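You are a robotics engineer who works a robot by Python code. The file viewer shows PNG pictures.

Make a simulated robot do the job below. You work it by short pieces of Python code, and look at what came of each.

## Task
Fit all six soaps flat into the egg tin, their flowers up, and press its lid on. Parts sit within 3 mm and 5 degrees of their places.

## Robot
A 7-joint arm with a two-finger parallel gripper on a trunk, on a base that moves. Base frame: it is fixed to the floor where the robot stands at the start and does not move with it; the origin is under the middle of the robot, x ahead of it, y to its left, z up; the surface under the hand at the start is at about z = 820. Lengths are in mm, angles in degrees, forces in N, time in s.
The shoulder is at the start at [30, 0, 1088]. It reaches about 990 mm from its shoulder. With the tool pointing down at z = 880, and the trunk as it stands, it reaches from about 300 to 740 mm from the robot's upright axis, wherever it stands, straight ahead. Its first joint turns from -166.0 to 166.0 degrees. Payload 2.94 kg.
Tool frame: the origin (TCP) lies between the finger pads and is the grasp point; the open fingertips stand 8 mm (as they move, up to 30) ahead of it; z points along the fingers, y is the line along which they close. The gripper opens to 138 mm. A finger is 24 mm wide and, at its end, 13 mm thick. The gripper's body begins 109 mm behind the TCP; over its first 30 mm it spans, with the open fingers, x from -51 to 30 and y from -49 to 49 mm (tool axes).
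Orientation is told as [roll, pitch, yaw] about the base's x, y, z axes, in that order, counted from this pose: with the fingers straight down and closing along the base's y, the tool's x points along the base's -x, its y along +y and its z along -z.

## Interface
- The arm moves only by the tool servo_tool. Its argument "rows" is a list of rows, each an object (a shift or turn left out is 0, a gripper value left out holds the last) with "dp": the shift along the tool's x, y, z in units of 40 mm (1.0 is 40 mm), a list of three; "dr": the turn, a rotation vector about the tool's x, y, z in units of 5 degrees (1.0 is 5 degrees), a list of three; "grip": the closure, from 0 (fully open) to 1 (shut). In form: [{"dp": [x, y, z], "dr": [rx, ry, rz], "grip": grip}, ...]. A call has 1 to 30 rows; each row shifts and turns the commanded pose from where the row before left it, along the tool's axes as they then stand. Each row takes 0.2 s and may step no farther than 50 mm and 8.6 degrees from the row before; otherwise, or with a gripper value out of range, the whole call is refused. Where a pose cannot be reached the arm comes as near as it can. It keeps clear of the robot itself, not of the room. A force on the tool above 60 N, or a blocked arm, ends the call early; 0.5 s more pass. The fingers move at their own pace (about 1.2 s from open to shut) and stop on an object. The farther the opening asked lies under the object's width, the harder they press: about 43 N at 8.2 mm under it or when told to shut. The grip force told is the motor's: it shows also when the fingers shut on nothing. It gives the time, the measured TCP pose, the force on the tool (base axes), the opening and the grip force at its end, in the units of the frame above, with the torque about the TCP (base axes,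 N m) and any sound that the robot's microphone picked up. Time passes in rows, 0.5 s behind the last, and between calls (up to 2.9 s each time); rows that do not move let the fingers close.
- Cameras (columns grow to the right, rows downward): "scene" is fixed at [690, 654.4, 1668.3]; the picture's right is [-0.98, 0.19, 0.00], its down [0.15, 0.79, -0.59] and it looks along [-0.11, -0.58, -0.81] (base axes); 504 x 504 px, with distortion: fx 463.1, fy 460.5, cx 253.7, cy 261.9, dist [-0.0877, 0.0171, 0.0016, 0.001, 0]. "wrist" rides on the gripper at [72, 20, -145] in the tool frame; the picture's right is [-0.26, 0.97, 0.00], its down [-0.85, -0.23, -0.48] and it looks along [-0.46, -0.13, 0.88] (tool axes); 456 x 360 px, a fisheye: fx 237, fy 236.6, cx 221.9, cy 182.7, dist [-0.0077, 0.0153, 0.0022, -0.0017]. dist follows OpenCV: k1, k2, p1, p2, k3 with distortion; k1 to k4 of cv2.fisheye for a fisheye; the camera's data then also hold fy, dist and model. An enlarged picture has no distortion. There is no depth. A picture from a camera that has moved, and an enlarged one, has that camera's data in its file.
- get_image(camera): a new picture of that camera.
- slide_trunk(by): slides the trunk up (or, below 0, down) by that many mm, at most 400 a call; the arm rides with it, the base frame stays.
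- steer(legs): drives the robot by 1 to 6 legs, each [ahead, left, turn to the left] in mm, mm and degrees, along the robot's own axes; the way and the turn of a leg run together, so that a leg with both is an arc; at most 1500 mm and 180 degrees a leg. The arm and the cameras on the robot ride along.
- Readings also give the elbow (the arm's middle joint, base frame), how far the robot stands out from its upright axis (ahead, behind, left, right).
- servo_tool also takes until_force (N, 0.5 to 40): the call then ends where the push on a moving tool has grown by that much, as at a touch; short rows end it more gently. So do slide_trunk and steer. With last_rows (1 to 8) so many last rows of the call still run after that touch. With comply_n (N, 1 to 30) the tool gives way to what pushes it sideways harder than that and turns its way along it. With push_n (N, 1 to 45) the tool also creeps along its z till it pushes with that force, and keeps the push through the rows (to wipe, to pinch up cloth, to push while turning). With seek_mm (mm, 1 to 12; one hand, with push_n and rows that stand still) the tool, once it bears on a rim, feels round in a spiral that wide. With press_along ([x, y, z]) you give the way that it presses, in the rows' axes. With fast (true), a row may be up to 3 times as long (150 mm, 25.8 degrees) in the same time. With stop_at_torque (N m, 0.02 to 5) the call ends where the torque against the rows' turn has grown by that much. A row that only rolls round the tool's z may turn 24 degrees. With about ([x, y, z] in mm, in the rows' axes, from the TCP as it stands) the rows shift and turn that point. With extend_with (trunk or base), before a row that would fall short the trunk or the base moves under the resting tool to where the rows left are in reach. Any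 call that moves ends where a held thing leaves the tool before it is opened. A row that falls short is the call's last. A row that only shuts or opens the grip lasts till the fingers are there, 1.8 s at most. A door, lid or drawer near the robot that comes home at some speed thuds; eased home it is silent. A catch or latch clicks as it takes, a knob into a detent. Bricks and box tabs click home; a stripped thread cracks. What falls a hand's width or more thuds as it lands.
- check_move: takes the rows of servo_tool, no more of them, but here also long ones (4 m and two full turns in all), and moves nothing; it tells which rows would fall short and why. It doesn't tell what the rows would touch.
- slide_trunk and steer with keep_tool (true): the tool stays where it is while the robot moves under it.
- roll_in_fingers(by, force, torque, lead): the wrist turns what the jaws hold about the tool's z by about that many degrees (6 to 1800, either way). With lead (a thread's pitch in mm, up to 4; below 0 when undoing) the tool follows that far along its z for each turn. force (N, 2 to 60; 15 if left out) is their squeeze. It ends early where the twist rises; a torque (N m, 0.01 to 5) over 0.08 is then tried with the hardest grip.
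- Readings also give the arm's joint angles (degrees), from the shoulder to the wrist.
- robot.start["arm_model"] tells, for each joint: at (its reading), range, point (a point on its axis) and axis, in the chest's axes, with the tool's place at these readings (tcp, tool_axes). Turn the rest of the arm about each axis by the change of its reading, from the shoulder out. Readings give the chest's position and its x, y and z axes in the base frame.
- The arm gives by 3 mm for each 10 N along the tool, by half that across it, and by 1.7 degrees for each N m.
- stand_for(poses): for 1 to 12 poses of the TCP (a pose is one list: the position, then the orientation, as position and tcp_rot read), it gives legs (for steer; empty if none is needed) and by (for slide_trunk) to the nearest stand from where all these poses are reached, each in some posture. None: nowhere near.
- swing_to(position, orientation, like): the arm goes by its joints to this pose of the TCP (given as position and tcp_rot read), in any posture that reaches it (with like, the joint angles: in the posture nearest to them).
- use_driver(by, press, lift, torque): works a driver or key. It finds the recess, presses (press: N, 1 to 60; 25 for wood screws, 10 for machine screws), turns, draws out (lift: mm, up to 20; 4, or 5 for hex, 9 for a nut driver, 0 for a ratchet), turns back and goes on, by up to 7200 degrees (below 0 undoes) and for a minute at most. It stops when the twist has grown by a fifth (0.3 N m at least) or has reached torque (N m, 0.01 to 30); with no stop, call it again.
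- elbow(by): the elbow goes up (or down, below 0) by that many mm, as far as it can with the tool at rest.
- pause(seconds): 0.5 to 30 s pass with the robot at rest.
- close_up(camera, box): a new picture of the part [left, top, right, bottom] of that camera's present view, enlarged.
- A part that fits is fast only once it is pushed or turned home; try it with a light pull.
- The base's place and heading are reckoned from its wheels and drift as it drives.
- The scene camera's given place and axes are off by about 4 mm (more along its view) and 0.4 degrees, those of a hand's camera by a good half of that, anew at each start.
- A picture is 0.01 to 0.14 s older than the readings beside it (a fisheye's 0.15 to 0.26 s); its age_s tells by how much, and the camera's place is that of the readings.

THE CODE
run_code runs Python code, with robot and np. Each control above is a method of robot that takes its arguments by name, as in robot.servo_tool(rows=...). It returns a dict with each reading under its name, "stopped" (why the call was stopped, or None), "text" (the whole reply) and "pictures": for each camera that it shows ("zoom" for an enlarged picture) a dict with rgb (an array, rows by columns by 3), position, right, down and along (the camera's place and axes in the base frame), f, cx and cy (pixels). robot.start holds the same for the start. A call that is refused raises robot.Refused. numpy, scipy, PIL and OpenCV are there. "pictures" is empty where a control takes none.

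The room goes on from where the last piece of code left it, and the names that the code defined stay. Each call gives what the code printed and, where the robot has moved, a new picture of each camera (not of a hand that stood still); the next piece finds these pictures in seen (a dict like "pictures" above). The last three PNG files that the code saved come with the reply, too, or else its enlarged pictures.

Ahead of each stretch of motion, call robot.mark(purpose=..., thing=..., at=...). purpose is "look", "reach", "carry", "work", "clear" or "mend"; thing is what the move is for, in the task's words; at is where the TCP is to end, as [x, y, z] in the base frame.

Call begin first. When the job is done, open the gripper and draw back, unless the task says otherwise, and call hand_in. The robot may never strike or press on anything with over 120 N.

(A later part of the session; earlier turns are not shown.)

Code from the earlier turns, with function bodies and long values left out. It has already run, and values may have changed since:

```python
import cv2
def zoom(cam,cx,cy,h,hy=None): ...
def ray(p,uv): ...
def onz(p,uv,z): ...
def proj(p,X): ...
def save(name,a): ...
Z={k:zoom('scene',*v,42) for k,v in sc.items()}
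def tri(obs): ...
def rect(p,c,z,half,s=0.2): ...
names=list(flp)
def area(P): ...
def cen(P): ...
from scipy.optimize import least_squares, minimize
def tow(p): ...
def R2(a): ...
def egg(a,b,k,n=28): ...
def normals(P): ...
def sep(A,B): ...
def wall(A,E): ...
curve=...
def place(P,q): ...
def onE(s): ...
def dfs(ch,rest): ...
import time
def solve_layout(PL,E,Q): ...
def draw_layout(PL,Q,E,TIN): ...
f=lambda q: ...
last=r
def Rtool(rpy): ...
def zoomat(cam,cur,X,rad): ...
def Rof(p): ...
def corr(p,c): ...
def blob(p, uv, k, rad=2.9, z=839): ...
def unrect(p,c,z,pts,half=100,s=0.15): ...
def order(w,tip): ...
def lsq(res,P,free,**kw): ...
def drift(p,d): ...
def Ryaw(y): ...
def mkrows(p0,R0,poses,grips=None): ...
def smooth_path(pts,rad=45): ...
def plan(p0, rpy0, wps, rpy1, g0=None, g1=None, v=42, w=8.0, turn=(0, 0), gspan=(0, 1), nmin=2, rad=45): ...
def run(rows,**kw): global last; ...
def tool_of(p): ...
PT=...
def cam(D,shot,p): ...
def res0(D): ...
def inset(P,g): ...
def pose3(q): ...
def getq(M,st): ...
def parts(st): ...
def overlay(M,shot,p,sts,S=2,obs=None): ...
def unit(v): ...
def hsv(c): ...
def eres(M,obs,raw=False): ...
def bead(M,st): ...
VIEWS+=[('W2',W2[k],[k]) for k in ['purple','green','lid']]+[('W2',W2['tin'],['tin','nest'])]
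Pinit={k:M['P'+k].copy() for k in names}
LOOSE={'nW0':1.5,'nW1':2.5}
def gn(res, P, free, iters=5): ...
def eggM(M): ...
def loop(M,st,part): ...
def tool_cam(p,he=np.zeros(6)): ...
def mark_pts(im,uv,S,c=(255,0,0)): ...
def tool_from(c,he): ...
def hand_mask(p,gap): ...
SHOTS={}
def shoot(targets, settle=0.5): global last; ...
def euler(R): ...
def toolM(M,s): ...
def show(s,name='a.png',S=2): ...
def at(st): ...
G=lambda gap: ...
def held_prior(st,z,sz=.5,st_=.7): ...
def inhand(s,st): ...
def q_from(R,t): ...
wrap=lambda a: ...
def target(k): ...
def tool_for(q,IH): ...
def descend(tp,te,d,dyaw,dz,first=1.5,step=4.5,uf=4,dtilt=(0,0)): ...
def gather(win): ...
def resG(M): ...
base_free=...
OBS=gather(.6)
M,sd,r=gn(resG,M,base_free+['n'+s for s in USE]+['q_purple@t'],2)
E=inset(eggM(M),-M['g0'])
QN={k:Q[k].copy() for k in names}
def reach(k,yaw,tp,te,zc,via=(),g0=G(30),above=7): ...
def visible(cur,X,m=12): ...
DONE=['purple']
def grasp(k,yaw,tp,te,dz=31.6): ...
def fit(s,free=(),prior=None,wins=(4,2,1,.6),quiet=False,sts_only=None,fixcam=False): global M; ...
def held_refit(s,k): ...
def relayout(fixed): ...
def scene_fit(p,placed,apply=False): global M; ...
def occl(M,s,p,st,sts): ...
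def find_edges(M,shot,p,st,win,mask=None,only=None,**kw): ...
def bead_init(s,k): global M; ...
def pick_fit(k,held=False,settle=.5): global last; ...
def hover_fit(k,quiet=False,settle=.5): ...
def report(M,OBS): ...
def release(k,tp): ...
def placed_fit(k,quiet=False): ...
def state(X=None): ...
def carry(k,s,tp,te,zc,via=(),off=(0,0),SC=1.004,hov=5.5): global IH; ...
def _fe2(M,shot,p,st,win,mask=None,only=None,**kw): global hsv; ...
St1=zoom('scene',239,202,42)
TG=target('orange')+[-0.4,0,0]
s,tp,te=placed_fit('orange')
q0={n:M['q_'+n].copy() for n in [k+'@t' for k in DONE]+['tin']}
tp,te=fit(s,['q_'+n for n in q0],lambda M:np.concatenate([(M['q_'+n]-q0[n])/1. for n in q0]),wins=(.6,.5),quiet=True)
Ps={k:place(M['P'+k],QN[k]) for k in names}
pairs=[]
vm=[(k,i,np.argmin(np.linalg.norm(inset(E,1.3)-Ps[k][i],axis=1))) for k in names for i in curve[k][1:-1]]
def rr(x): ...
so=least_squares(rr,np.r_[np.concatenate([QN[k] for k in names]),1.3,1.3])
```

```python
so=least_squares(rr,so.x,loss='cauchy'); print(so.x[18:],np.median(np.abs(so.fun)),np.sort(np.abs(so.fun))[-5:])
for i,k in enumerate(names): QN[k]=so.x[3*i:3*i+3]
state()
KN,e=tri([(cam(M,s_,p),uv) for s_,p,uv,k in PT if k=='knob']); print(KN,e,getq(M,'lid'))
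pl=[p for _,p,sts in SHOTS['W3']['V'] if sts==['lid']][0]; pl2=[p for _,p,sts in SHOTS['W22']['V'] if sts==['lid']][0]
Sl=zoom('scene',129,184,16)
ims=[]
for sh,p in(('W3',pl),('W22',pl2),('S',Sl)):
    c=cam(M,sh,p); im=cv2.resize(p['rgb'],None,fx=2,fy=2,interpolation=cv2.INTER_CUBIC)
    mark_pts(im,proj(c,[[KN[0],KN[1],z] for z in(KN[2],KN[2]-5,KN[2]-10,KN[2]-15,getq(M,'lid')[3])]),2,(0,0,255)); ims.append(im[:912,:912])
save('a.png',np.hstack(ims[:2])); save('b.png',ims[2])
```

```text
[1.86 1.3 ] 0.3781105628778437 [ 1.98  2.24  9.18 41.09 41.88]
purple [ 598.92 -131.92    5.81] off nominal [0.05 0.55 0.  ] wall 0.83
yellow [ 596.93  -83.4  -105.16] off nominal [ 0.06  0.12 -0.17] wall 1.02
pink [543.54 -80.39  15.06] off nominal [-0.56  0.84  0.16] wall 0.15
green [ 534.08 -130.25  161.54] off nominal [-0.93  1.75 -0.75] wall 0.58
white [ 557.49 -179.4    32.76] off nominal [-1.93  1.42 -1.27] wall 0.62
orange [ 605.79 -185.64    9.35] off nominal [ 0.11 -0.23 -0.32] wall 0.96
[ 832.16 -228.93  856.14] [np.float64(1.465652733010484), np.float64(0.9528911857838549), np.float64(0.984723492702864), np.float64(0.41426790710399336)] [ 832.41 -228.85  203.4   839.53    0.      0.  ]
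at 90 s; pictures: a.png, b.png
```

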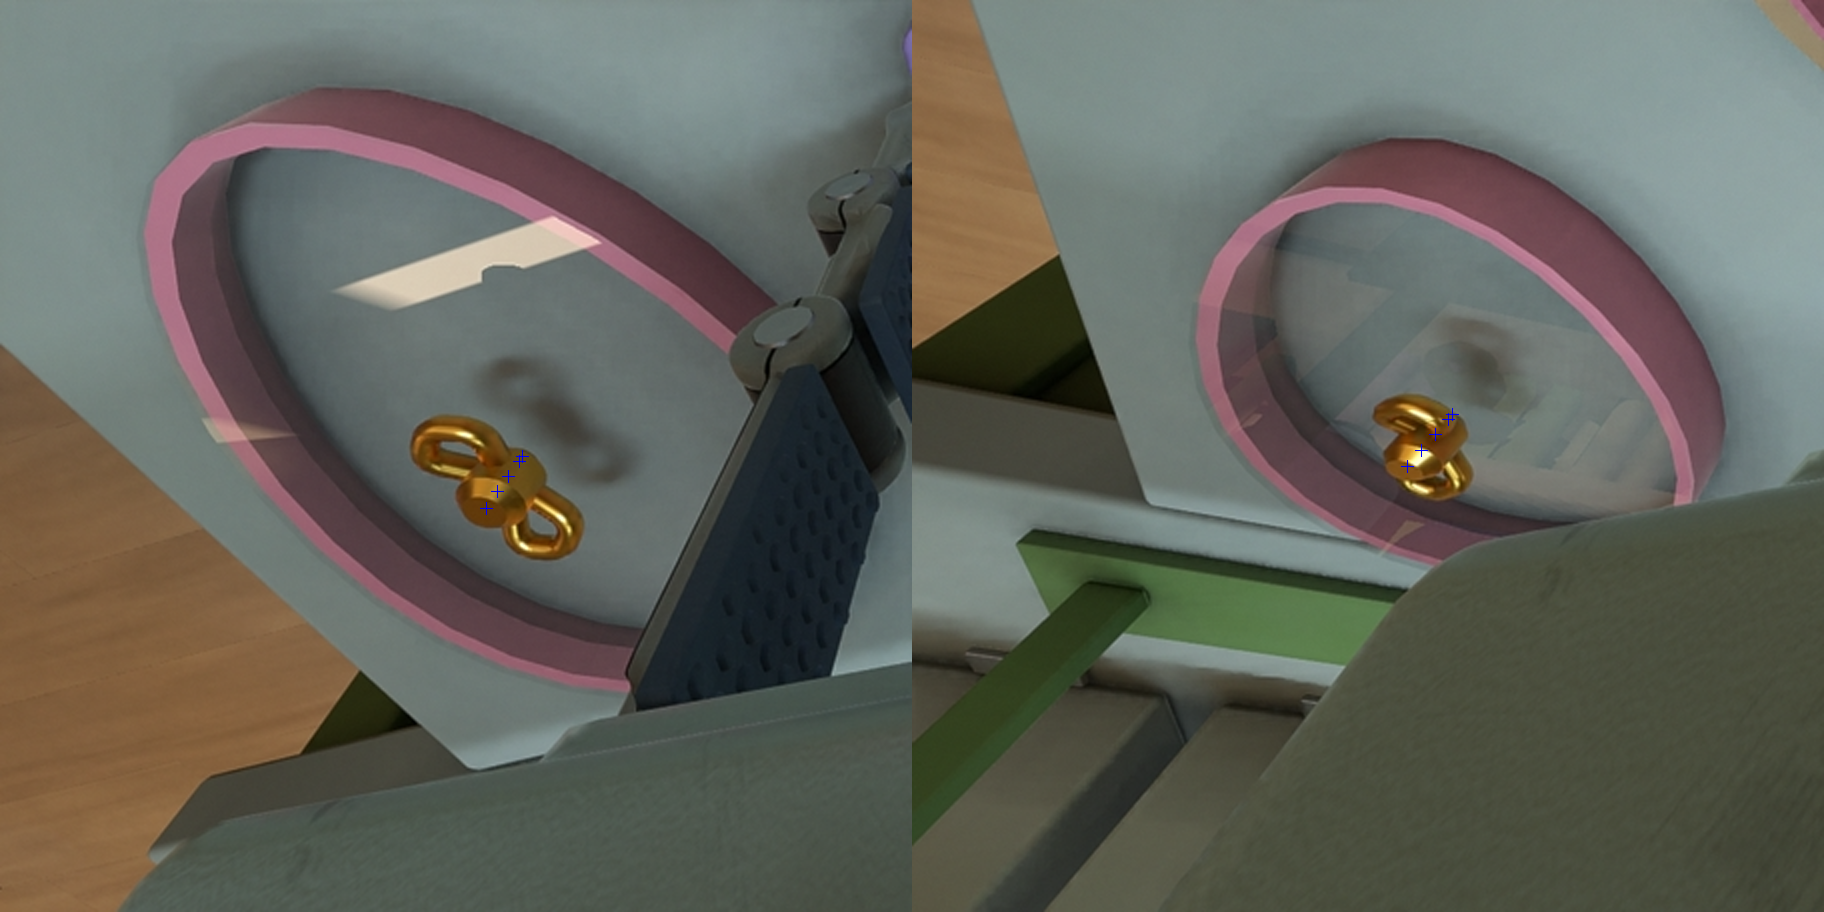

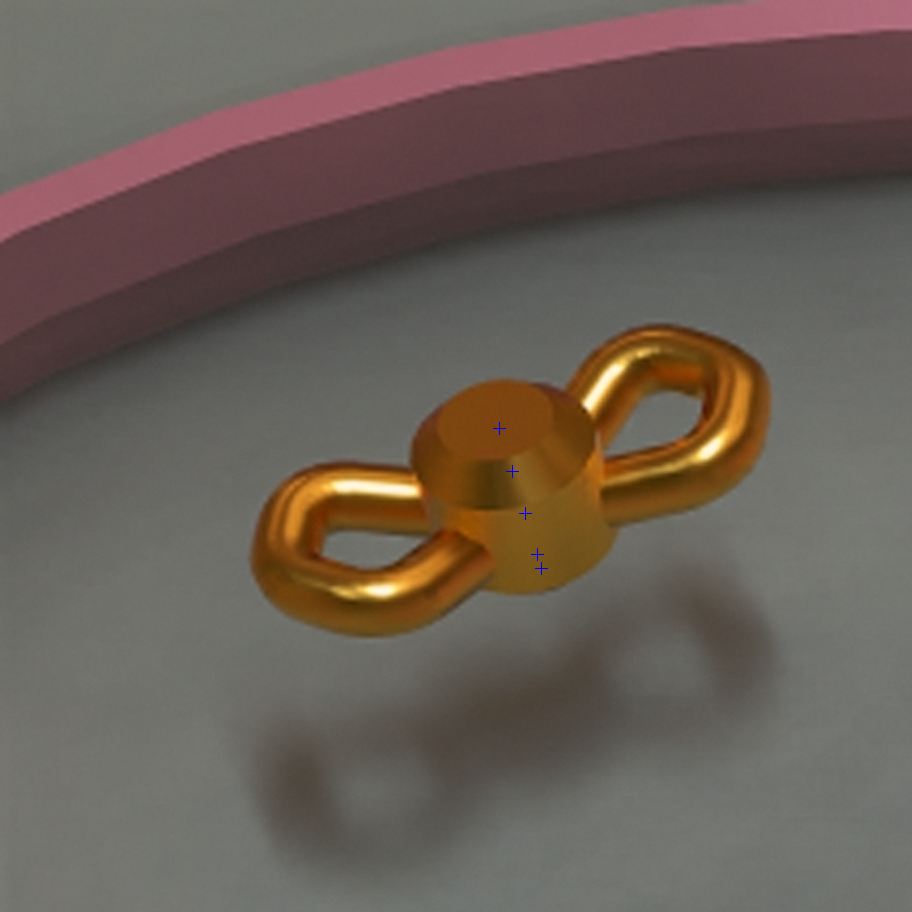

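```python
Mk=dict(M)
M['q_tin@0']=np.array([574.92,-136.02,-74.66]); M['dzt']=0.
_getq=getq
def getq(M,st):
    q=_getq(M,st)
    if '@t' in st and len(M['q_'+st])==3: q[3]+=M.get('dzt',0)
    return q
V2=[(s_,p,['tin@0' if x=='tin' else x for x in sts],None) for s_,p,sts in VIEWS]
USE=['W3','W5','W8','W13','W18','W23','W29','W31','W34']
for u in USE:
    for s_,p,sts in SHOTS[u]['V']:
        V2.append((s_,p,['tin@0' if x=='tin' and u in('W3','W5') else x for x in sts if '@h' not in x and not(u=='W31' and x=='orange@t')],SHOTS[u]['gap']))
V2.append(('S',St1,['tin','nest']+[k+'@t' for k in DONE if k!='orange'],None))
def gather2(win):
    O=[]
    for s_,p,sts,gap in V2:
        mk=hand_mask(p,gap) if gap else np.zeros(p['rgb'].shape[:2],bool)
        full=any('@t' in x for x in sts)
        for st in sts:
            if full and '@t' in st and gap and sts[0]=='tin': continue
            only=['top'] if '@t' in st else (['ti','to'] if st=='tin' else None)
            O+=find_edges(M,s_,p,st,win,mask=mk,only=only,step=3)
    return O
def resG(M):
    o=[M['cS']/[4,4,6,.4,.4,.4],[(M['rf']-.5)/.3],M['de'].ravel()/.5]
    o+=[M['n'+k]/[2,2,2,.12,.12,.12]/LOOSE.get('n'+k,1) for k in ['W0','W1','W2']+USE]
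    o+=[(M['P'+k]-Pinit[k]*.995).ravel()/.7 for k in names]
    for s,p,uv,k in PT:
        if k!='knob': o.append((proj(cam(M,s,p),bead(M,k))[0]-uv)/.7)
    return np.concatenate(o),np.concatenate([x/ob['sig'] for x,ob in zip(eres(M,OBS,True),OBS)])
t0=time.time(); OBS=gather2(.5)
MB,sd,r=gn(resG,M,base_free+['n'+u for u in USE]+['q_'+k+'@t' for k in DONE]+['q_tin@0','dzt'],2); print(time.time()-t0)
print({k:np.round(MB[k],2).tolist() for k in ['egg','tw','ht','hs','rf','dzt','zr','zt','q_tin','q_tin@0','lw','lwi']}); report(MB,OBS)
M=MB; E=inset(eggM(M),-M['g0'])
pairs2=[p for p in pairs]; print(pairs)
vm=[(k,i,j) for k,i,j in vm if np.linalg.norm(inset(E,1.3)[j]-place(M['P'+k],QN[k])[i])<2.5]
so=least_squares(rr,so.x,loss='cauchy'); print(so.x[18:],np.median(np.abs(so.fun)),np.sort(np.abs(so.fun))[-5:])
for i,k in enumerate(names): QN[k]=so.x[3*i:3*i+3]
state()
```

```text
9.24473524093628
{'egg': [87.78, 61.95, 0.17], 'tw': 2.09, 'ht': 16.39, 'hs': 14.86, 'rf': -0.06, 'dzt': 0.4, 'zr': 843.92, 'zt': 819.44, 'q_tin': [573.91, -133.73, -74.51], 'q_tin@0': [573.86, -134.59, -74.63], 'lw': 5.79, 'lwi': 0.46}
purple top 236 -0.04 0.14 | purple bot 88 -0.01 0.18 | green top 223 -0.04 0.09 | green bot 125 0.08 0.24 | pink top 174 -0.01 0.07 | pink bot 55 0.02 0.18 | yellow top 163 0.02 0.07 | yellow bot 76 0.10 0.20 | white top 206 0.03 0.07 | white bot 111 -0.09 0.35 | orange top 109 0.02 0.10 | orange bot 60 -0.02 0.20 | tin@0 ti 438 0.02 0.28 | tin@0 to 278 0.09 0.20 | tin@0 tf 366 0.01 0.12 | nest no 1129 -0.00 0.07 | lid lo 490 0.00 0.04 | lid li 444 0.01 0.05 | lid lb 227 -0.05 0.06 | tin ti 470 0.01 0.28 | tin to 519 -0.03 0.28 | purple@t top 213 0.01 0.27 | yellow@t top 226 0.01 0.15 | pink@t top 235 0.00 0.14 | green@t top 273 0.00 0.16 | white@t top 187 -0.01 0.04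 | orange@t top 54 0.01 0.03
[('green', 10, 'purple', 2), ('pink', 0, 'purple', 11), ('pink', 0, 'green', 1), ('yellow', 8, 'purple', 11), ('yellow', 6, 'pink', 3), ('white', 8, 'purple', 4), ('white', 10, 'green', 8), ('orange', 11, 'purple', 6), ('orange', 1, 'white', 6)]
[1.83 1.25] 0.24247525717193685 [ 1.16  1.17  1.93 40.98 41.34]
purple [ 597.75 -130.6     5.74] off nominal [-0.15  0.55  0.07] wall 0.97
yellow [ 595.8   -82.07 -105.12] off nominal [-0.1   0.09 -0.02] wall 1.13
pink [542.69 -79.06  15.03] off nominal [-0.45  0.7   0.24] wall 0.23
green [ 533.19 -128.88  161.68] off nominal [-0.81  1.63 -0.66] wall 0.59
white [ 556.62 -177.91   32.8 ] off nominal [-1.72  1.42 -1.13] wall 0.82
orange [ 604.84 -184.2     9.42] off nominal [ 0.29 -0.07 -0.11] wall 0.82
at 90 s; pictures: none, as the robot has not moved
```

```python
tp,tR=toolM(M,'W34'); te=euler(tR); L0=getq(M,'lid'); print(tp,te,L0)
zgl=L0[3]+4.3+31.2; yl=L0[2]-180
rows,_=plan(tp,te,[[tp[0],tp[1],922],[L0[0],L0[1],922],[L0[0],L0[1],zgl+9]],[0,0,yl],G(29),G(40),v=42,w=8.4,turn=(20,15),gspan=(.25,.7),rad=35)
c=robot.check_move(rows=rows)['text']; print(len(rows),c); assert c.startswith('every row')
robot.mark(purpose='reach',thing='lid',at=[float(L0[0]),float(L0[1]),float(zgl)])
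run(rows)
s=shoot([(at('lid'),105,['lid']),(at('lid'),45,[])])
M['n'+s]=M['nW34'].copy()
tp,te=fit(s,wins=(3,2,1,.6)); show(s); print(inhand(s,'lid')[1])
St1=zoom('scene',239,202,42); M2=scene_fit(St1,DONE); state(M2); save('b.png',overlay(M2,'S',St1,[],2))
```

```text
[ 604.54 -184.06  875.34] [ -0.1   -0.07 -20.73] [ 831.38 -227.25  203.44  839.36    0.      0.  ]
9 every row is in reach
t 92.4 pos [830.8, -227.9, 883.8] rot [0.0, 0.0, 23.5] F [0.4, -0.5, -0.1] T [-0.02, -0.01, 0.02] gap 40.8 0.1 stop None J [22.7, 57.3, 5.1, 54.9, -4.4, 68.0, -41.8] chest [185.3, -0.2, 1089.1] {"joints allow a turn about the tool's z of": [230.0, -140.0]}
lid lo 122 0.00 0.06 | lid li 55 0.01 0.03
beads []
W35 corr [ 1.88 -1.81 -0.35 -0.03  0.09 -0.01] tool [ 830.46 -226.61  883.17] [ 0.02 -0.03 23.37] read [830.9, -228.1, 883.7] [0.1, -0.2, 23.5] F [0.47, -0.06, 0.11]
[-0.57 -0.97 43.81]
tin ti 114 0.16 0.11 | tin to 84 0.11 0.17 | tin tf 6 0.03 0.50 | nest no 206 -0.03 0.05 | purple@t top 77 0.05 0.05 | yellow@t top 83 -0.06 0.12 | pink@t top 51 -0.03 0.15 | green@t top 64 0.09 0.23 | white@t top 54 0.01 0.03 | orange@t top 56 0.01 0.05
tin [ 574.02 -133.97  -74.8 ] [ 0.11 -0.25 -0.29]
nest [ 573.83 -134.55  -74.57] [0.02 0.01 0.02]
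purple@t [ 597.67 -130.76    5.65] [-0.08 -0.15 -0.09]
yellow@t [ 595.73  -82.16 -105.09] [-0.06 -0.09  0.03]
pink@t [543.25 -79.17  14.81] [ 0.56 -0.1  -0.22]
green@t [ 533.12 -128.66  161.5 ] [-0.07  0.22 -0.18]
white@t [ 556.55 -177.97   32.86] [-0.06 -0.06  0.06]
orange@t [ 604.72 -184.21    9.46] [-0.12 -0.01  0.03]
purple [ 597.67 -130.76    5.65] off nominal [-0.34  0.77  0.27] wall 1.14
yellow [ 595.73  -82.16 -105.09] off nominal [-0.54  0.37  0.31] wall 1.05
pink [543.25 -79.17  14.81] off nominal [-0.27  0.69  0.31] wall 0.32
green [ 533.12 -128.66  161.5 ] off nominal [-1.01  1.9  -0.55] wall 0.33
white [ 556.55 -177.97   32.86] off nominal [-1.66  1.53 -0.78] wall 0.94
orange [ 604.72 -184.21    9.46] off nominal [0.31 0.32 0.21] wall 0.94
at 93 s; pictures: scene, wrist, a.png, b.png
```

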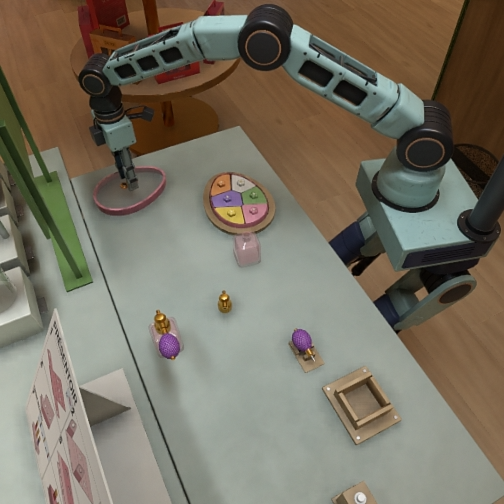

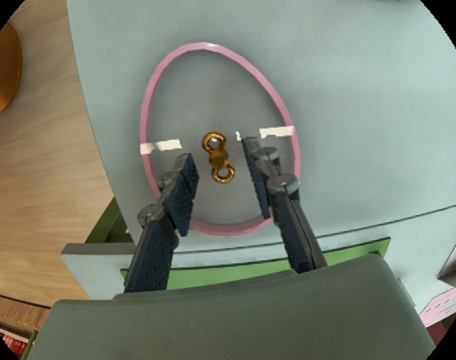

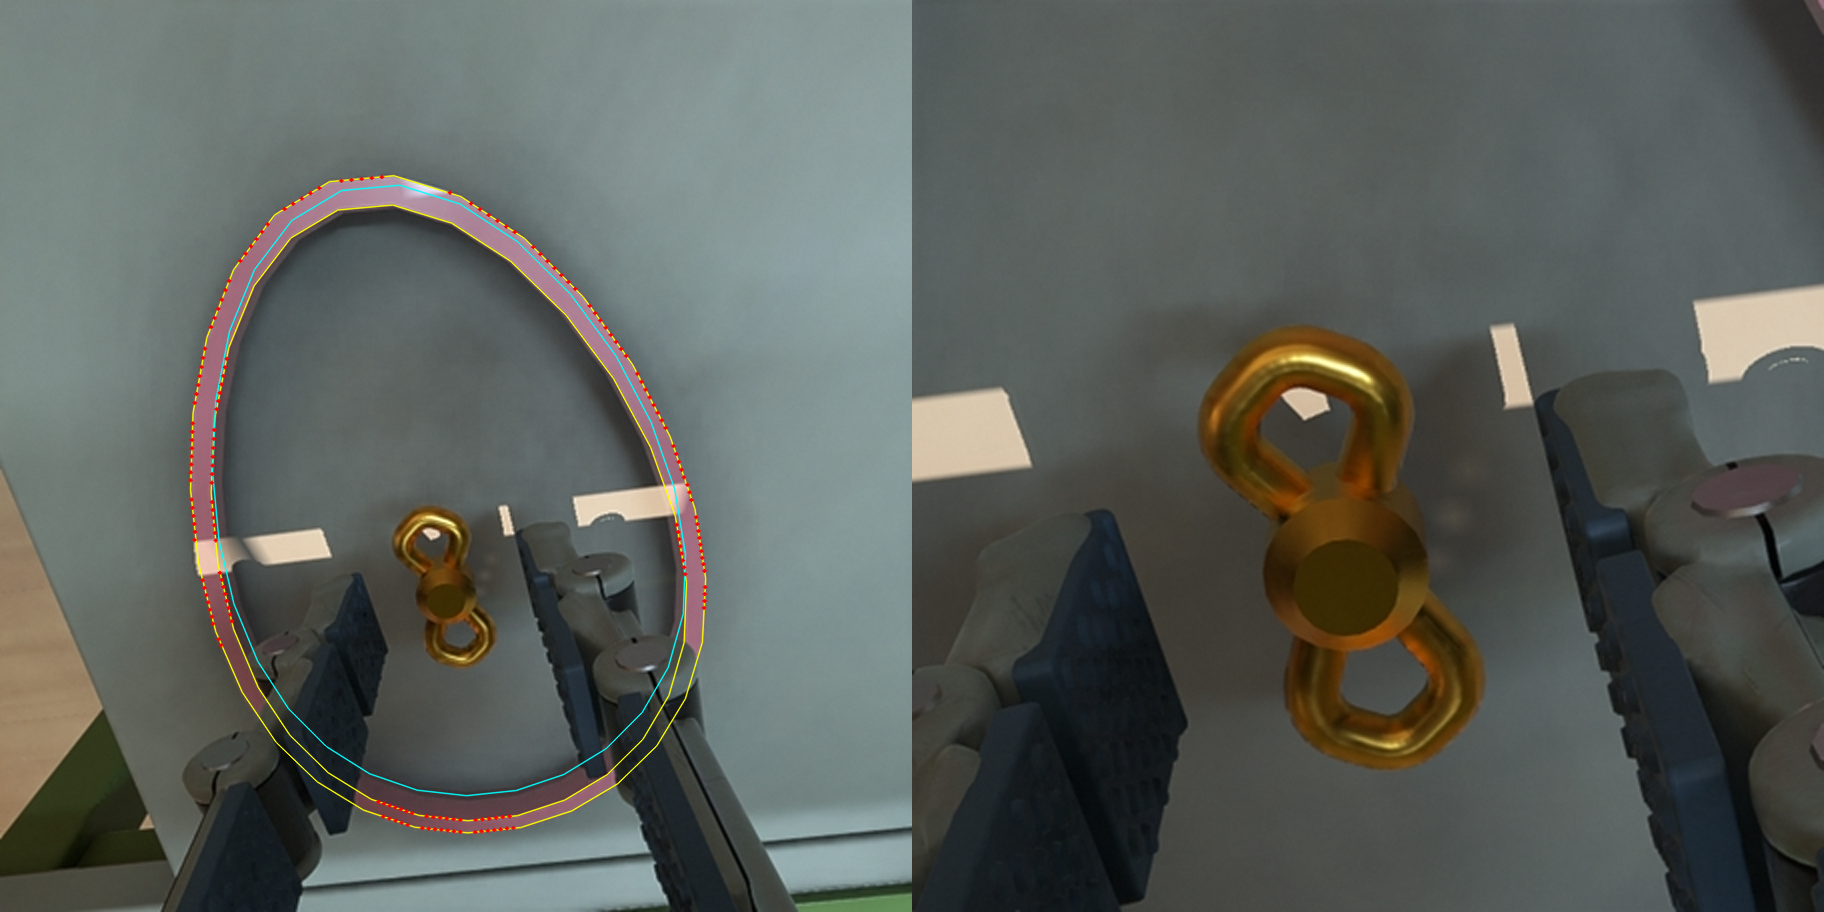

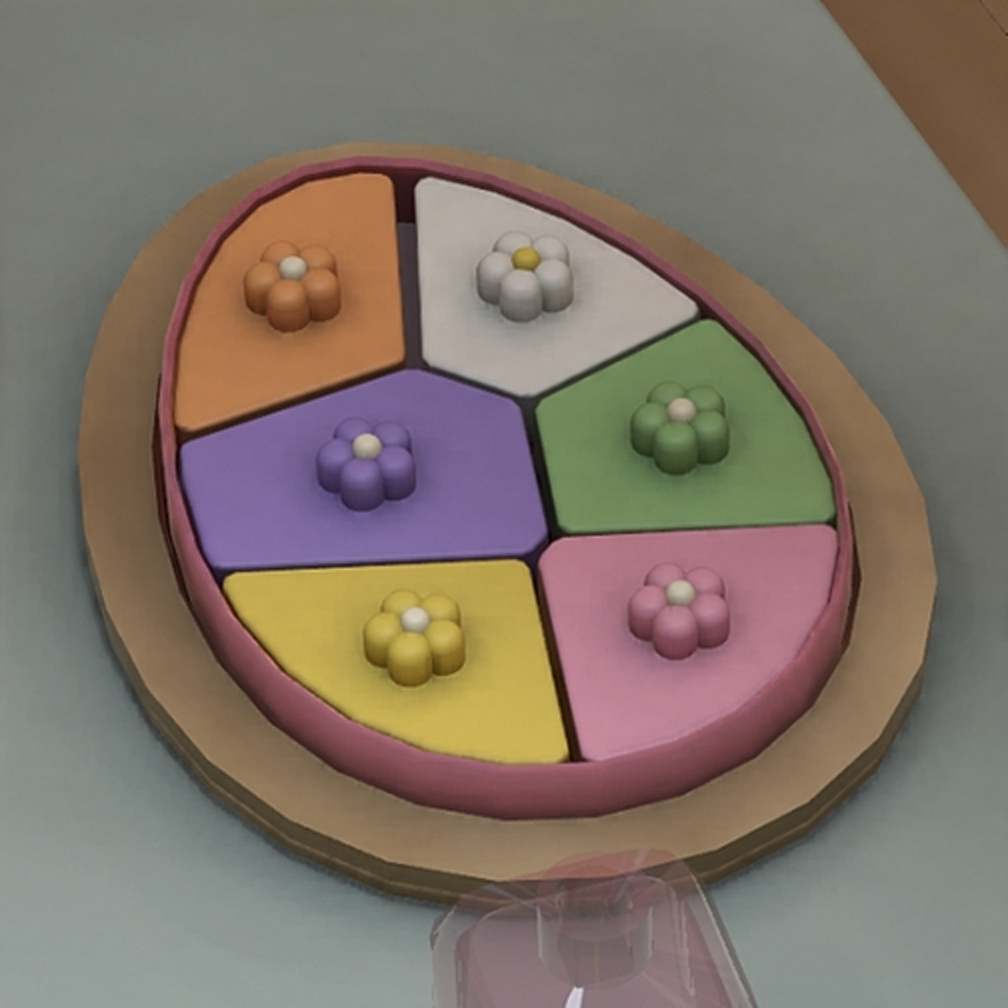

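```python
R=Ryaw(yl); poses=[(np.array([L0[0],L0[1],(tp[2]+zgl)/2]),R),(np.array([L0[0],L0[1],zgl]),R)]
run(mkrows(tp,Rtool(te),poses,[G(35),G(30)])+[{'grip':G(30)},{'grip':1.0}])
s=shoot([(at('lid'),105,['lid']),(at('lid'),45,[])],0)
M['n'+s]=M['nW35'].copy()
tp,te=fit(s,wins=(3,2,1,.6)); show(s); print(inhand(s,'lid')[1])
```

```text
t 94.2 pos [830.4, -227.8, 874.0] rot [0.1, -0.1, 23.5] F [-0.6, 0.4, 0.5] T [0.01, -0.02, 0.02] gap 18.1 42.9 stop None J [22.7, 57.9, 5.0, 55.1, -4.5, 67.1, -41.7] chest [185.3, -0.3, 1089.1] {'mean force': [0.03, -0.1, -0.17], "joints allow a turn about the tool's z of": [230.0, -140.0]}
lid lo 123 0.01 0.05 | lid li 61 0.01 0.03
beads []
W36 corr [ 2.86 -0.25 -0.78 -0.06  0.01  0.07] tool [ 830.94 -226.92  874.48] [ 0.01 -0.01 23.38] read [830.4, -227.8, 874.0] [0.1, -0.1, 23.5] F [0.03, -0.1, -0.17]
[-0.27 -0.49 35.12]
at 94 s; pictures: scene, wrist, a.png
```

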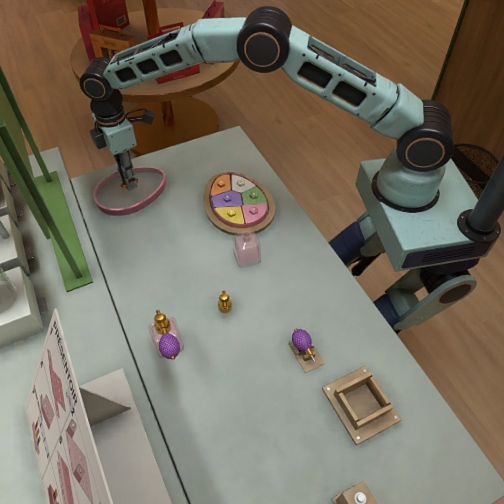

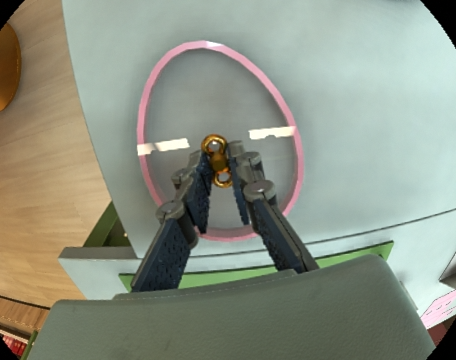

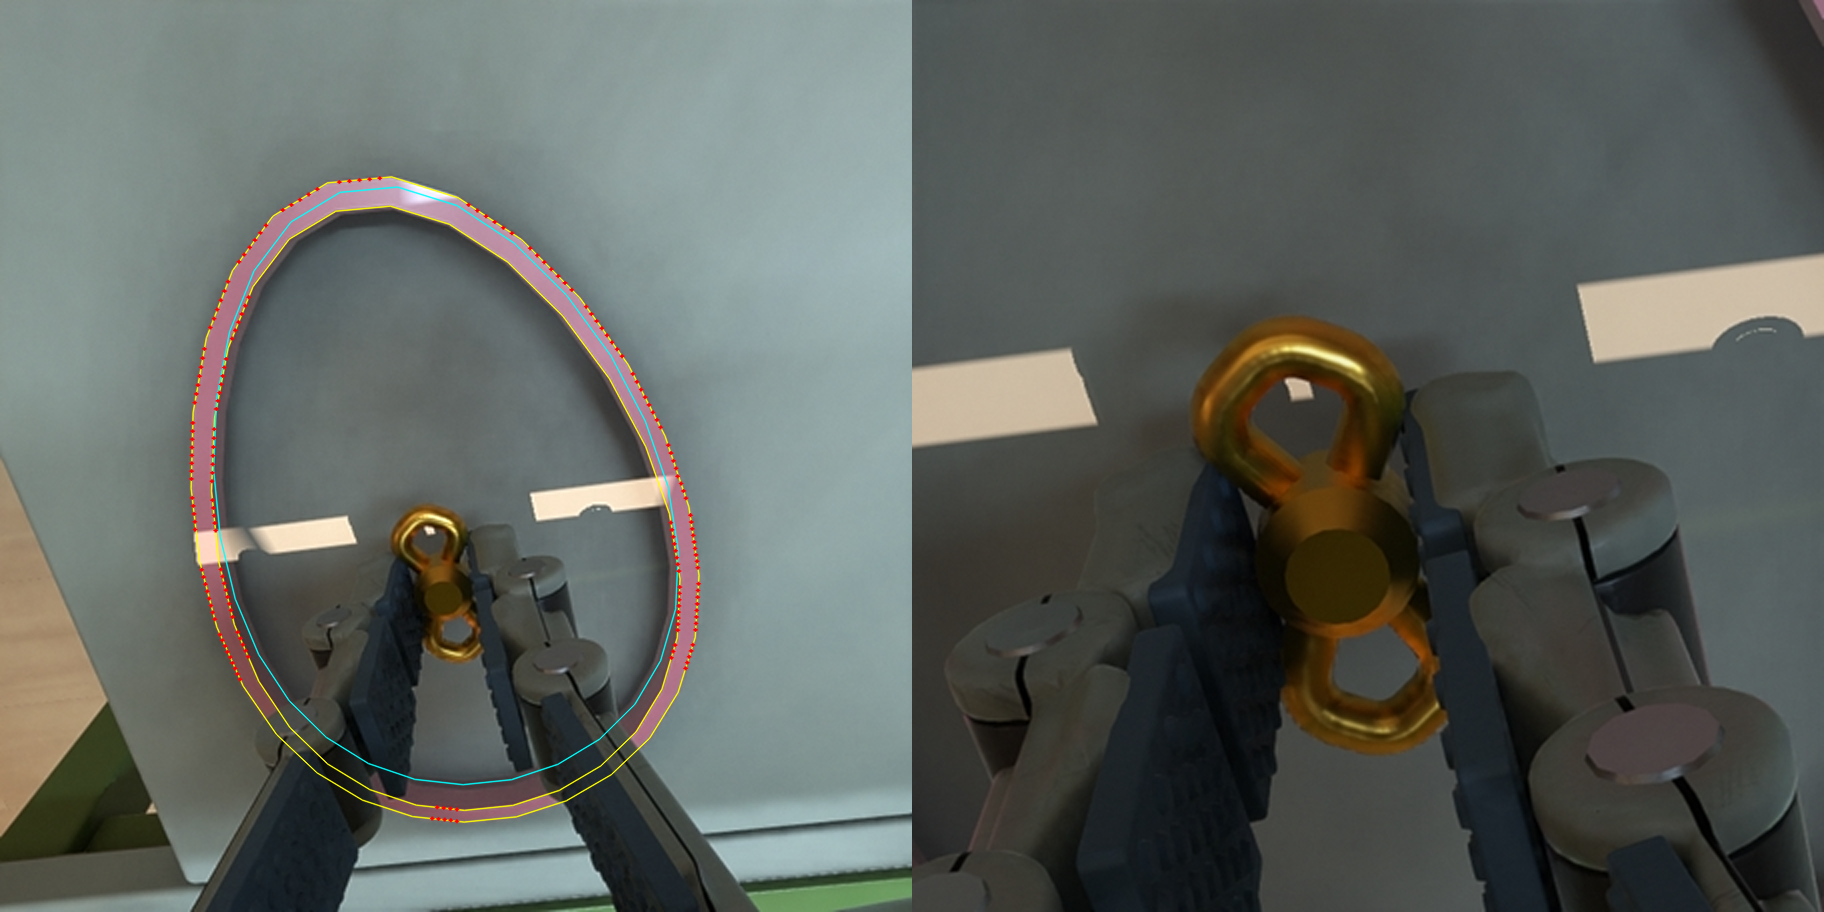

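```python
IH=inhand(s,'lid'); M['q_tin']=(M['q_tin']+M2['q_tin'])/2; TINQ=M['q_tin'].copy()
q=np.r_[TINQ,M['zr']+M['hl']+5.5,0,0]; tg,eg=tool_for(q,IH); print(tg,eg)
rows,_=plan(tp,te,[[tp[0],tp[1],938],[tg[0],tg[1],938],tg],eg,v=32,w=7,turn=(20,20),rad=25)
c=robot.check_move(rows=rows)['text']; print(len(rows),c); assert c.startswith('every row')
robot.mark(purpose='carry',thing='lid',at=[float(tg[0]),float(tg[1]),float(tg[2]-12)])
run(rows)
def lid_fit(settle=.5):
    global M,Sl
    st='lid@h'
    s=shoot([([*TINQ[:2],850],112,['nest',st]),([*place(np.array([[55.,0]]),TINQ)[0],850],70,['nest',st])],settle); Sl=zoom('scene',239,197,42)
    def lidmask(p,sh):
        m=np.zeros(p['rgb'].shape[:2],np.uint8); c=cam(M,sh,p)
        cv2.fillConvexPoly(m,cv2.convexHull(proj(c,np.r_[loop(M,st,'lo')[0],loop(M,st,'lb')[0]]).astype(np.int32)),1); return cv2.dilate(m,np.ones((5,5)))>0
    fit(s,wins=(5,3,1.6,1),quiet=True,sts_only=['nest'])
    tp,tR=toolM(M,s); M['q_'+st]=q_from(tR@IH[0],tp+tR@IH[1])
    for win in(2,1.2,.7,.5):
        obs=[]
        for _,p,_s in SHOTS[s]['V']:
            mk=hand_mask(p,SHOTS[s]['gap']); obs+=find_edges(M,s,p,st,win,mask=mk)+find_edges(M,s,p,'nest',win,mask=mk|lidmask(p,s))
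        if win<1.5:
            obs+=find_edges(M,'S',Sl,st,win)
        def res(X):
            tp,tR=toolM(X,s); d=X['q_'+st]-q_from(tR@IH[0],tp+tR@IH[1]); d[2]=wrap(d[2])
            return np.r_[X['n'+s]/[3,3,3,.12,.12,.12],d/[1,1,1,1,2,2]],np.concatenate([x/ob['sig']/max(1,win) for x,ob in zip(eres(X,obs,True),obs)])
        M,sd,r=gn(res,M,['n'+s,'q_'+st],2)
    SHOTS[s]['obs']=obs; report(M,[o for o in obs if o['shot']==s]); report(M,[o for o in obs if o['shot']=='S'])
    q=M['q_'+st]; e=q[:3]-TINQ; e[2]=wrap(e[2]); tp,tR=toolM(M,s)
    print('ERR',e,'bottom over rim %.2f'%(q[3]-M['hl']-M['zr']),'tilt',q[4:],'sd',sd['q_'+st],'inhand',inhand(s,st)[1],'tool',tp,euler(tR),'corr',M['n'+s],'F',last.get('mean force',last['force']))
    save('a.png',np.hstack([overlay(M,s,SHOTS[s]['V'][0][1],['nest',st],2,obs),overlay(M,'S',Sl,[],2,obs)[50:962,:]]))
    return s,tp,euler(tR)
s,tp,te=lid_fit()
```

```text
[ 573.57 -134.25  904.46] [  0.01  -0.01 105.28]
15 every row is in reach
t 97.6 pos [572.9, -137.3, 903.6] rot [0.1, -0.2, 105.7] F [-0.2, -0.6, 0.1] T [0.0, -0.01, 0.02] gap 18.1 42.7 stop None J [42.0, 18.1, 23.7, 123.5, -11.0, 40.6, -116.5] chest [185.4, -0.3, 1089.1] {"joints allow a turn about the tool's z of": [350.0, -100.0]}
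lid@h lo 203 -0.00 0.06 | lid@h li 93 -0.00 0.11 | nest no 180 0.02 0.07
lid@h lo 166 0.01 0.04 | lid@h li 146 -0.02 0.03 | lid@h lb 79 0.01 0.09
ERR [ 1.72 -2.46  0.31] bottom over rim 5.64 tilt [-0.07  0.04] sd [0.03 0.09 0.06 0.11 0.03 0.05] inhand [-0.36 -0.42 35.13] tool [ 575.42 -136.79  904.61] [  0.06  -0.04 105.56] corr [-0.74 -0.27 -0.48 -0.01  0.09 -0.08] F [0.08, 0.18, -0.62]
at 98 s; pictures: scene, wrist, a.png
```

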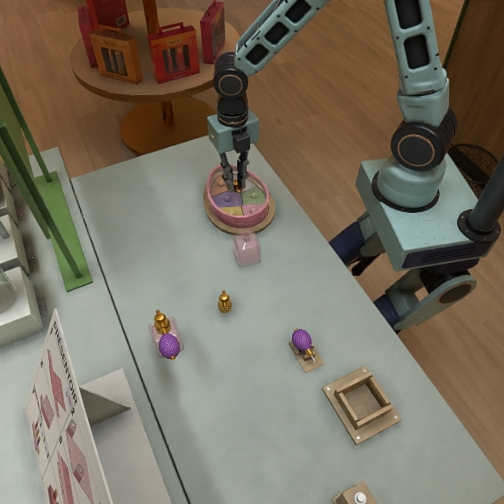

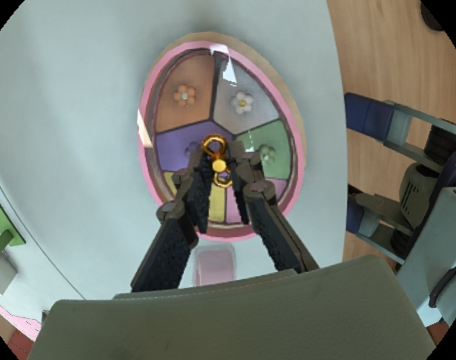

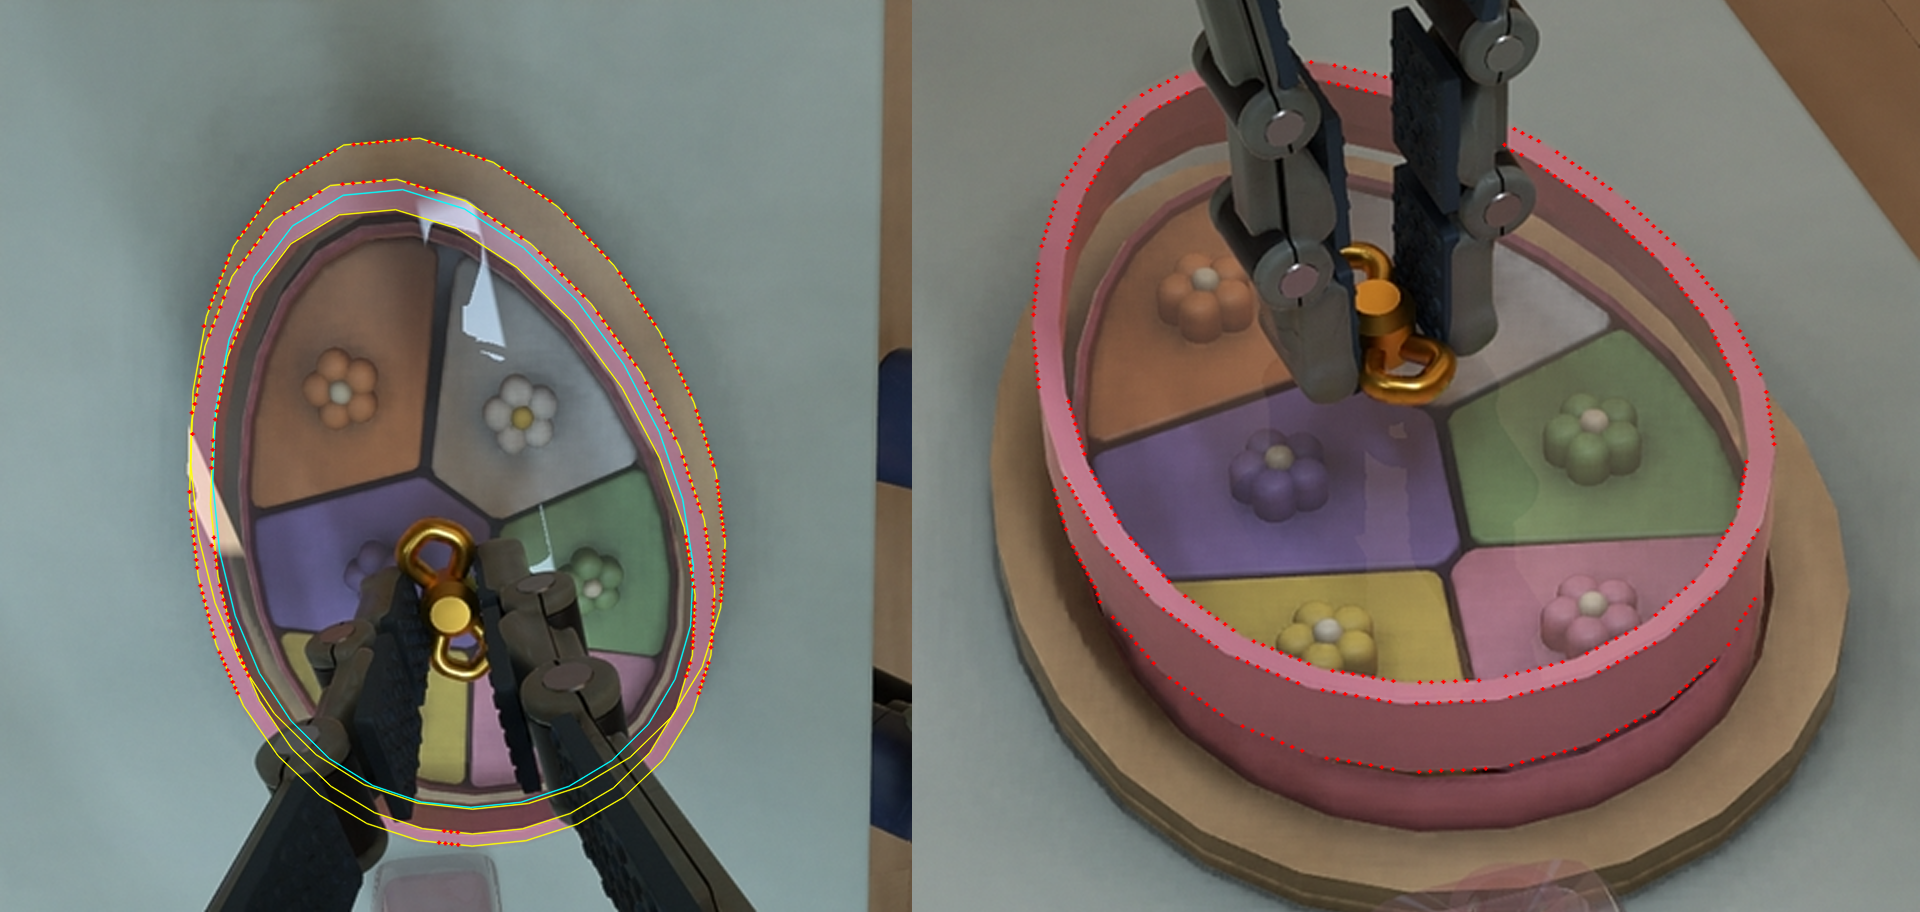

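```python
e=M['q_lid@h'][:3]-TINQ
descend(tp,te,-e[:2],-wrap(e[2]),3.9,first=2.5,uf=3)
s,tp,te=lid_fit()
```

```text
t 98.9 pos [573.0, -135.5, 900.5] rot [0.0, -0.1, 105.2] F [0.2, -0.6, -0.2] T [-0.01, 0.02, 0.01] gap 18.1 42.6 stop None J [41.5, 18.2, 23.5, 124.1, -11.2, 39.8, -115.5] chest [185.4, -0.3, 1089.1] {"joints allow a turn about the tool's z of": [350.0, -100.0]}
lid@h lo 202 -0.00 0.05 | lid@h li 93 0.00 0.13 | nest no 225 0.03 0.07
lid@h lo 168 0.01 0.04 | lid@h li 146 -0.01 0.03 | lid@h lb 78 0.00 0.11
ERR [-0.03  0.16 -0.15] bottom over rim 1.71 tilt [-0.08  0.05] sd [0.03 0.08 0.06 0.1  0.03 0.05] inhand [-0.37 -0.45 35.04] tool [ 573.58 -134.17  900.6 ] [ -0.03  -0.01 105.12] corr [ 0.42 -0.1   0.31 -0.08  0.09 -0.08] F [-0.01, 0.33, -0.33]
at 99 s; pictures: scene, wrist, a.png
```

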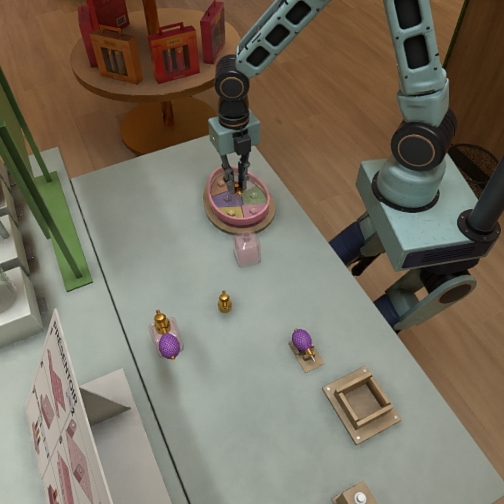

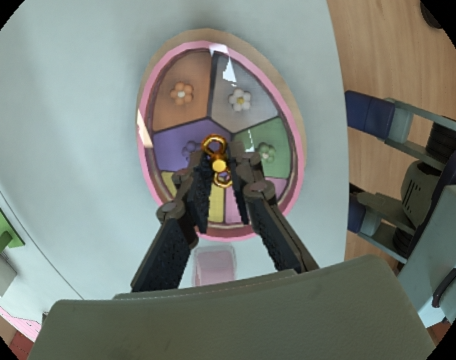

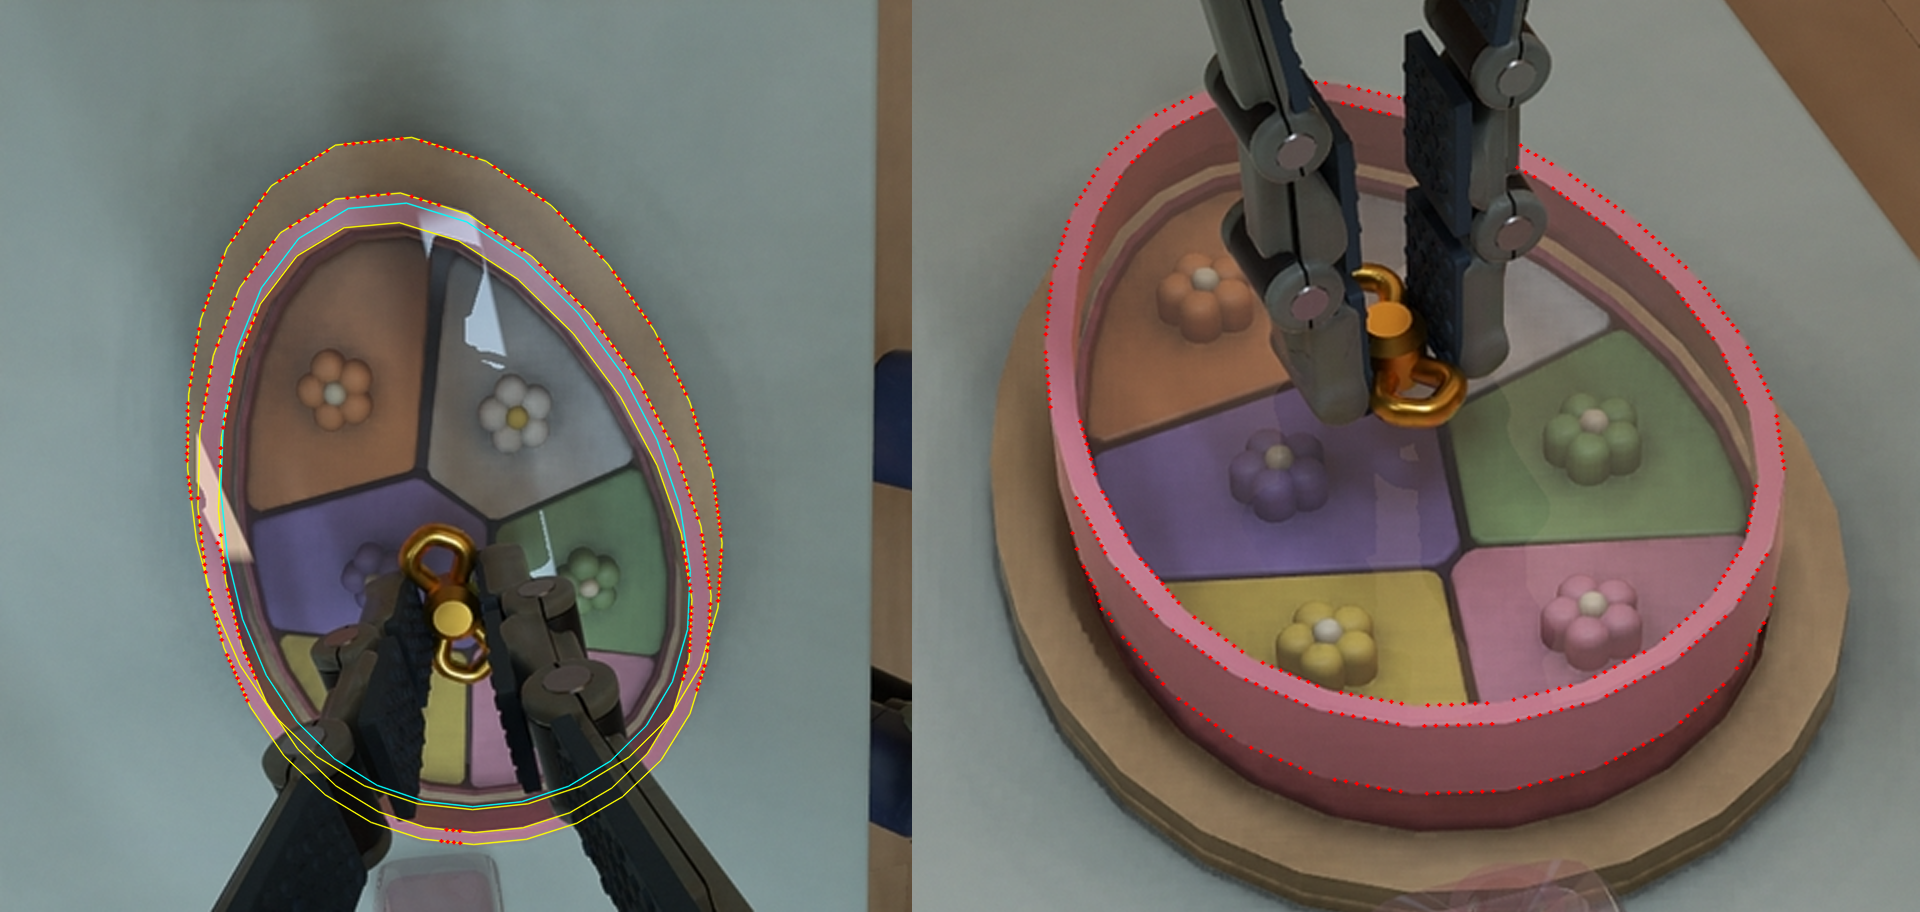

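```python
descend(tp,te,[0,-0.1],0.1,13,first=2,step=2,uf=5)
print(last['text'])
s,tp,te=lid_fit()
# depth of the lid's shoulder, from the first scene picture
c=cam(M,'S',Z['lid']); u=unrect(Z['lid'],(837,-232),838,[(590,1116),(595,1038)])
X0=onz(c,u[0],getq(M,'lid')[3])[0]; d=ray(c,u[1])[0]; X1=c['position']+d*(X0[1]-c['position'][1])/d[1]; print('skirt depth',X1[2]-M['zt'])
```

```text
t 101.5 pos [571.9, -133.6, 891.6] rot [0.0, -0.1, 105.2] F [-0.4, 0.9, 2.1] T [0.02, -0.03, -0.02] gap 18.1 42.8 stop stopped in row 7: the force on the tool changed by as much as was asked; the commanded pose now lies on the row's line, as far along as the tool got J [41.1, 19.2, 23.1, 124.6, -11.9, 38.4, -114.8] chest [185.3, -0.3, 1089.0] {"joints allow a turn about the tool's z of": [350.0, -100.0], 'stopped in row 7': "the force on the tool changed by as much as was asked; the commanded pose now lies on the row's line, as far along as the tool got"}
time: 101.5
position: [571.9, -133.6, 891.6]
tcp_rot: [0.0, -0.1, 105.2]
force: [-0.4, 0.9, 2.1]
wrist_torque: [0.02, -0.03, -0.02]
finger_gap: 18.1
finger_force: 42.8
joint angles: [41.1, 19.2, 23.1, 124.6, -11.9, 38.4, -114.8]
elbow: [333.0, -88.2, 1417.2]
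joints allow a turn about the tool's z of: [350.0, -100.0]
trunk travel left (down, up): [-309.0, 145.0]
robot x, y, heading: [180.3, -0.2, 0.1]
stands out: [442.0, 283.0, 283.0, 283.0]
chest position: [185.3, -0.3, 1089.0]
chest axes: [[1.0, 0.0018, 0.0], [-0.0018, 1.0, 0.0], [0.0, 0.0, 1.0]]
stopped in row 7: the force on the tool changed by as much as was asked; the commanded pose now lies on the row's line, as far along as the tool got
lid@h lo 211 0.00 0.06 | lid@h li 99 0.00 0.11 | nest no 259 0.02 0.07
lid@h lo 168 0.01 0.06 | lid@h li 146 -0.01 0.03 | lid@h lb 69 0.03 0.08
ERR [-0.34  0.43 -0.14] bottom over rim -7.02 tilt [-0.08  0.02] sd [0.02 0.07 0.06 0.08 0.03 0.05] inhand [-0.36 -0.43 35.13] tool [ 573.27 -133.9   891.96] [ -0.05  -0.02 105.1 ] corr [-0.91  0.28  0.13 -0.05  0.11 -0.06] F [0.45, -0.41, 0.59]
skirt depth 9.700837771693045
at 102 s; pictures: scene, wrist, a.png
```

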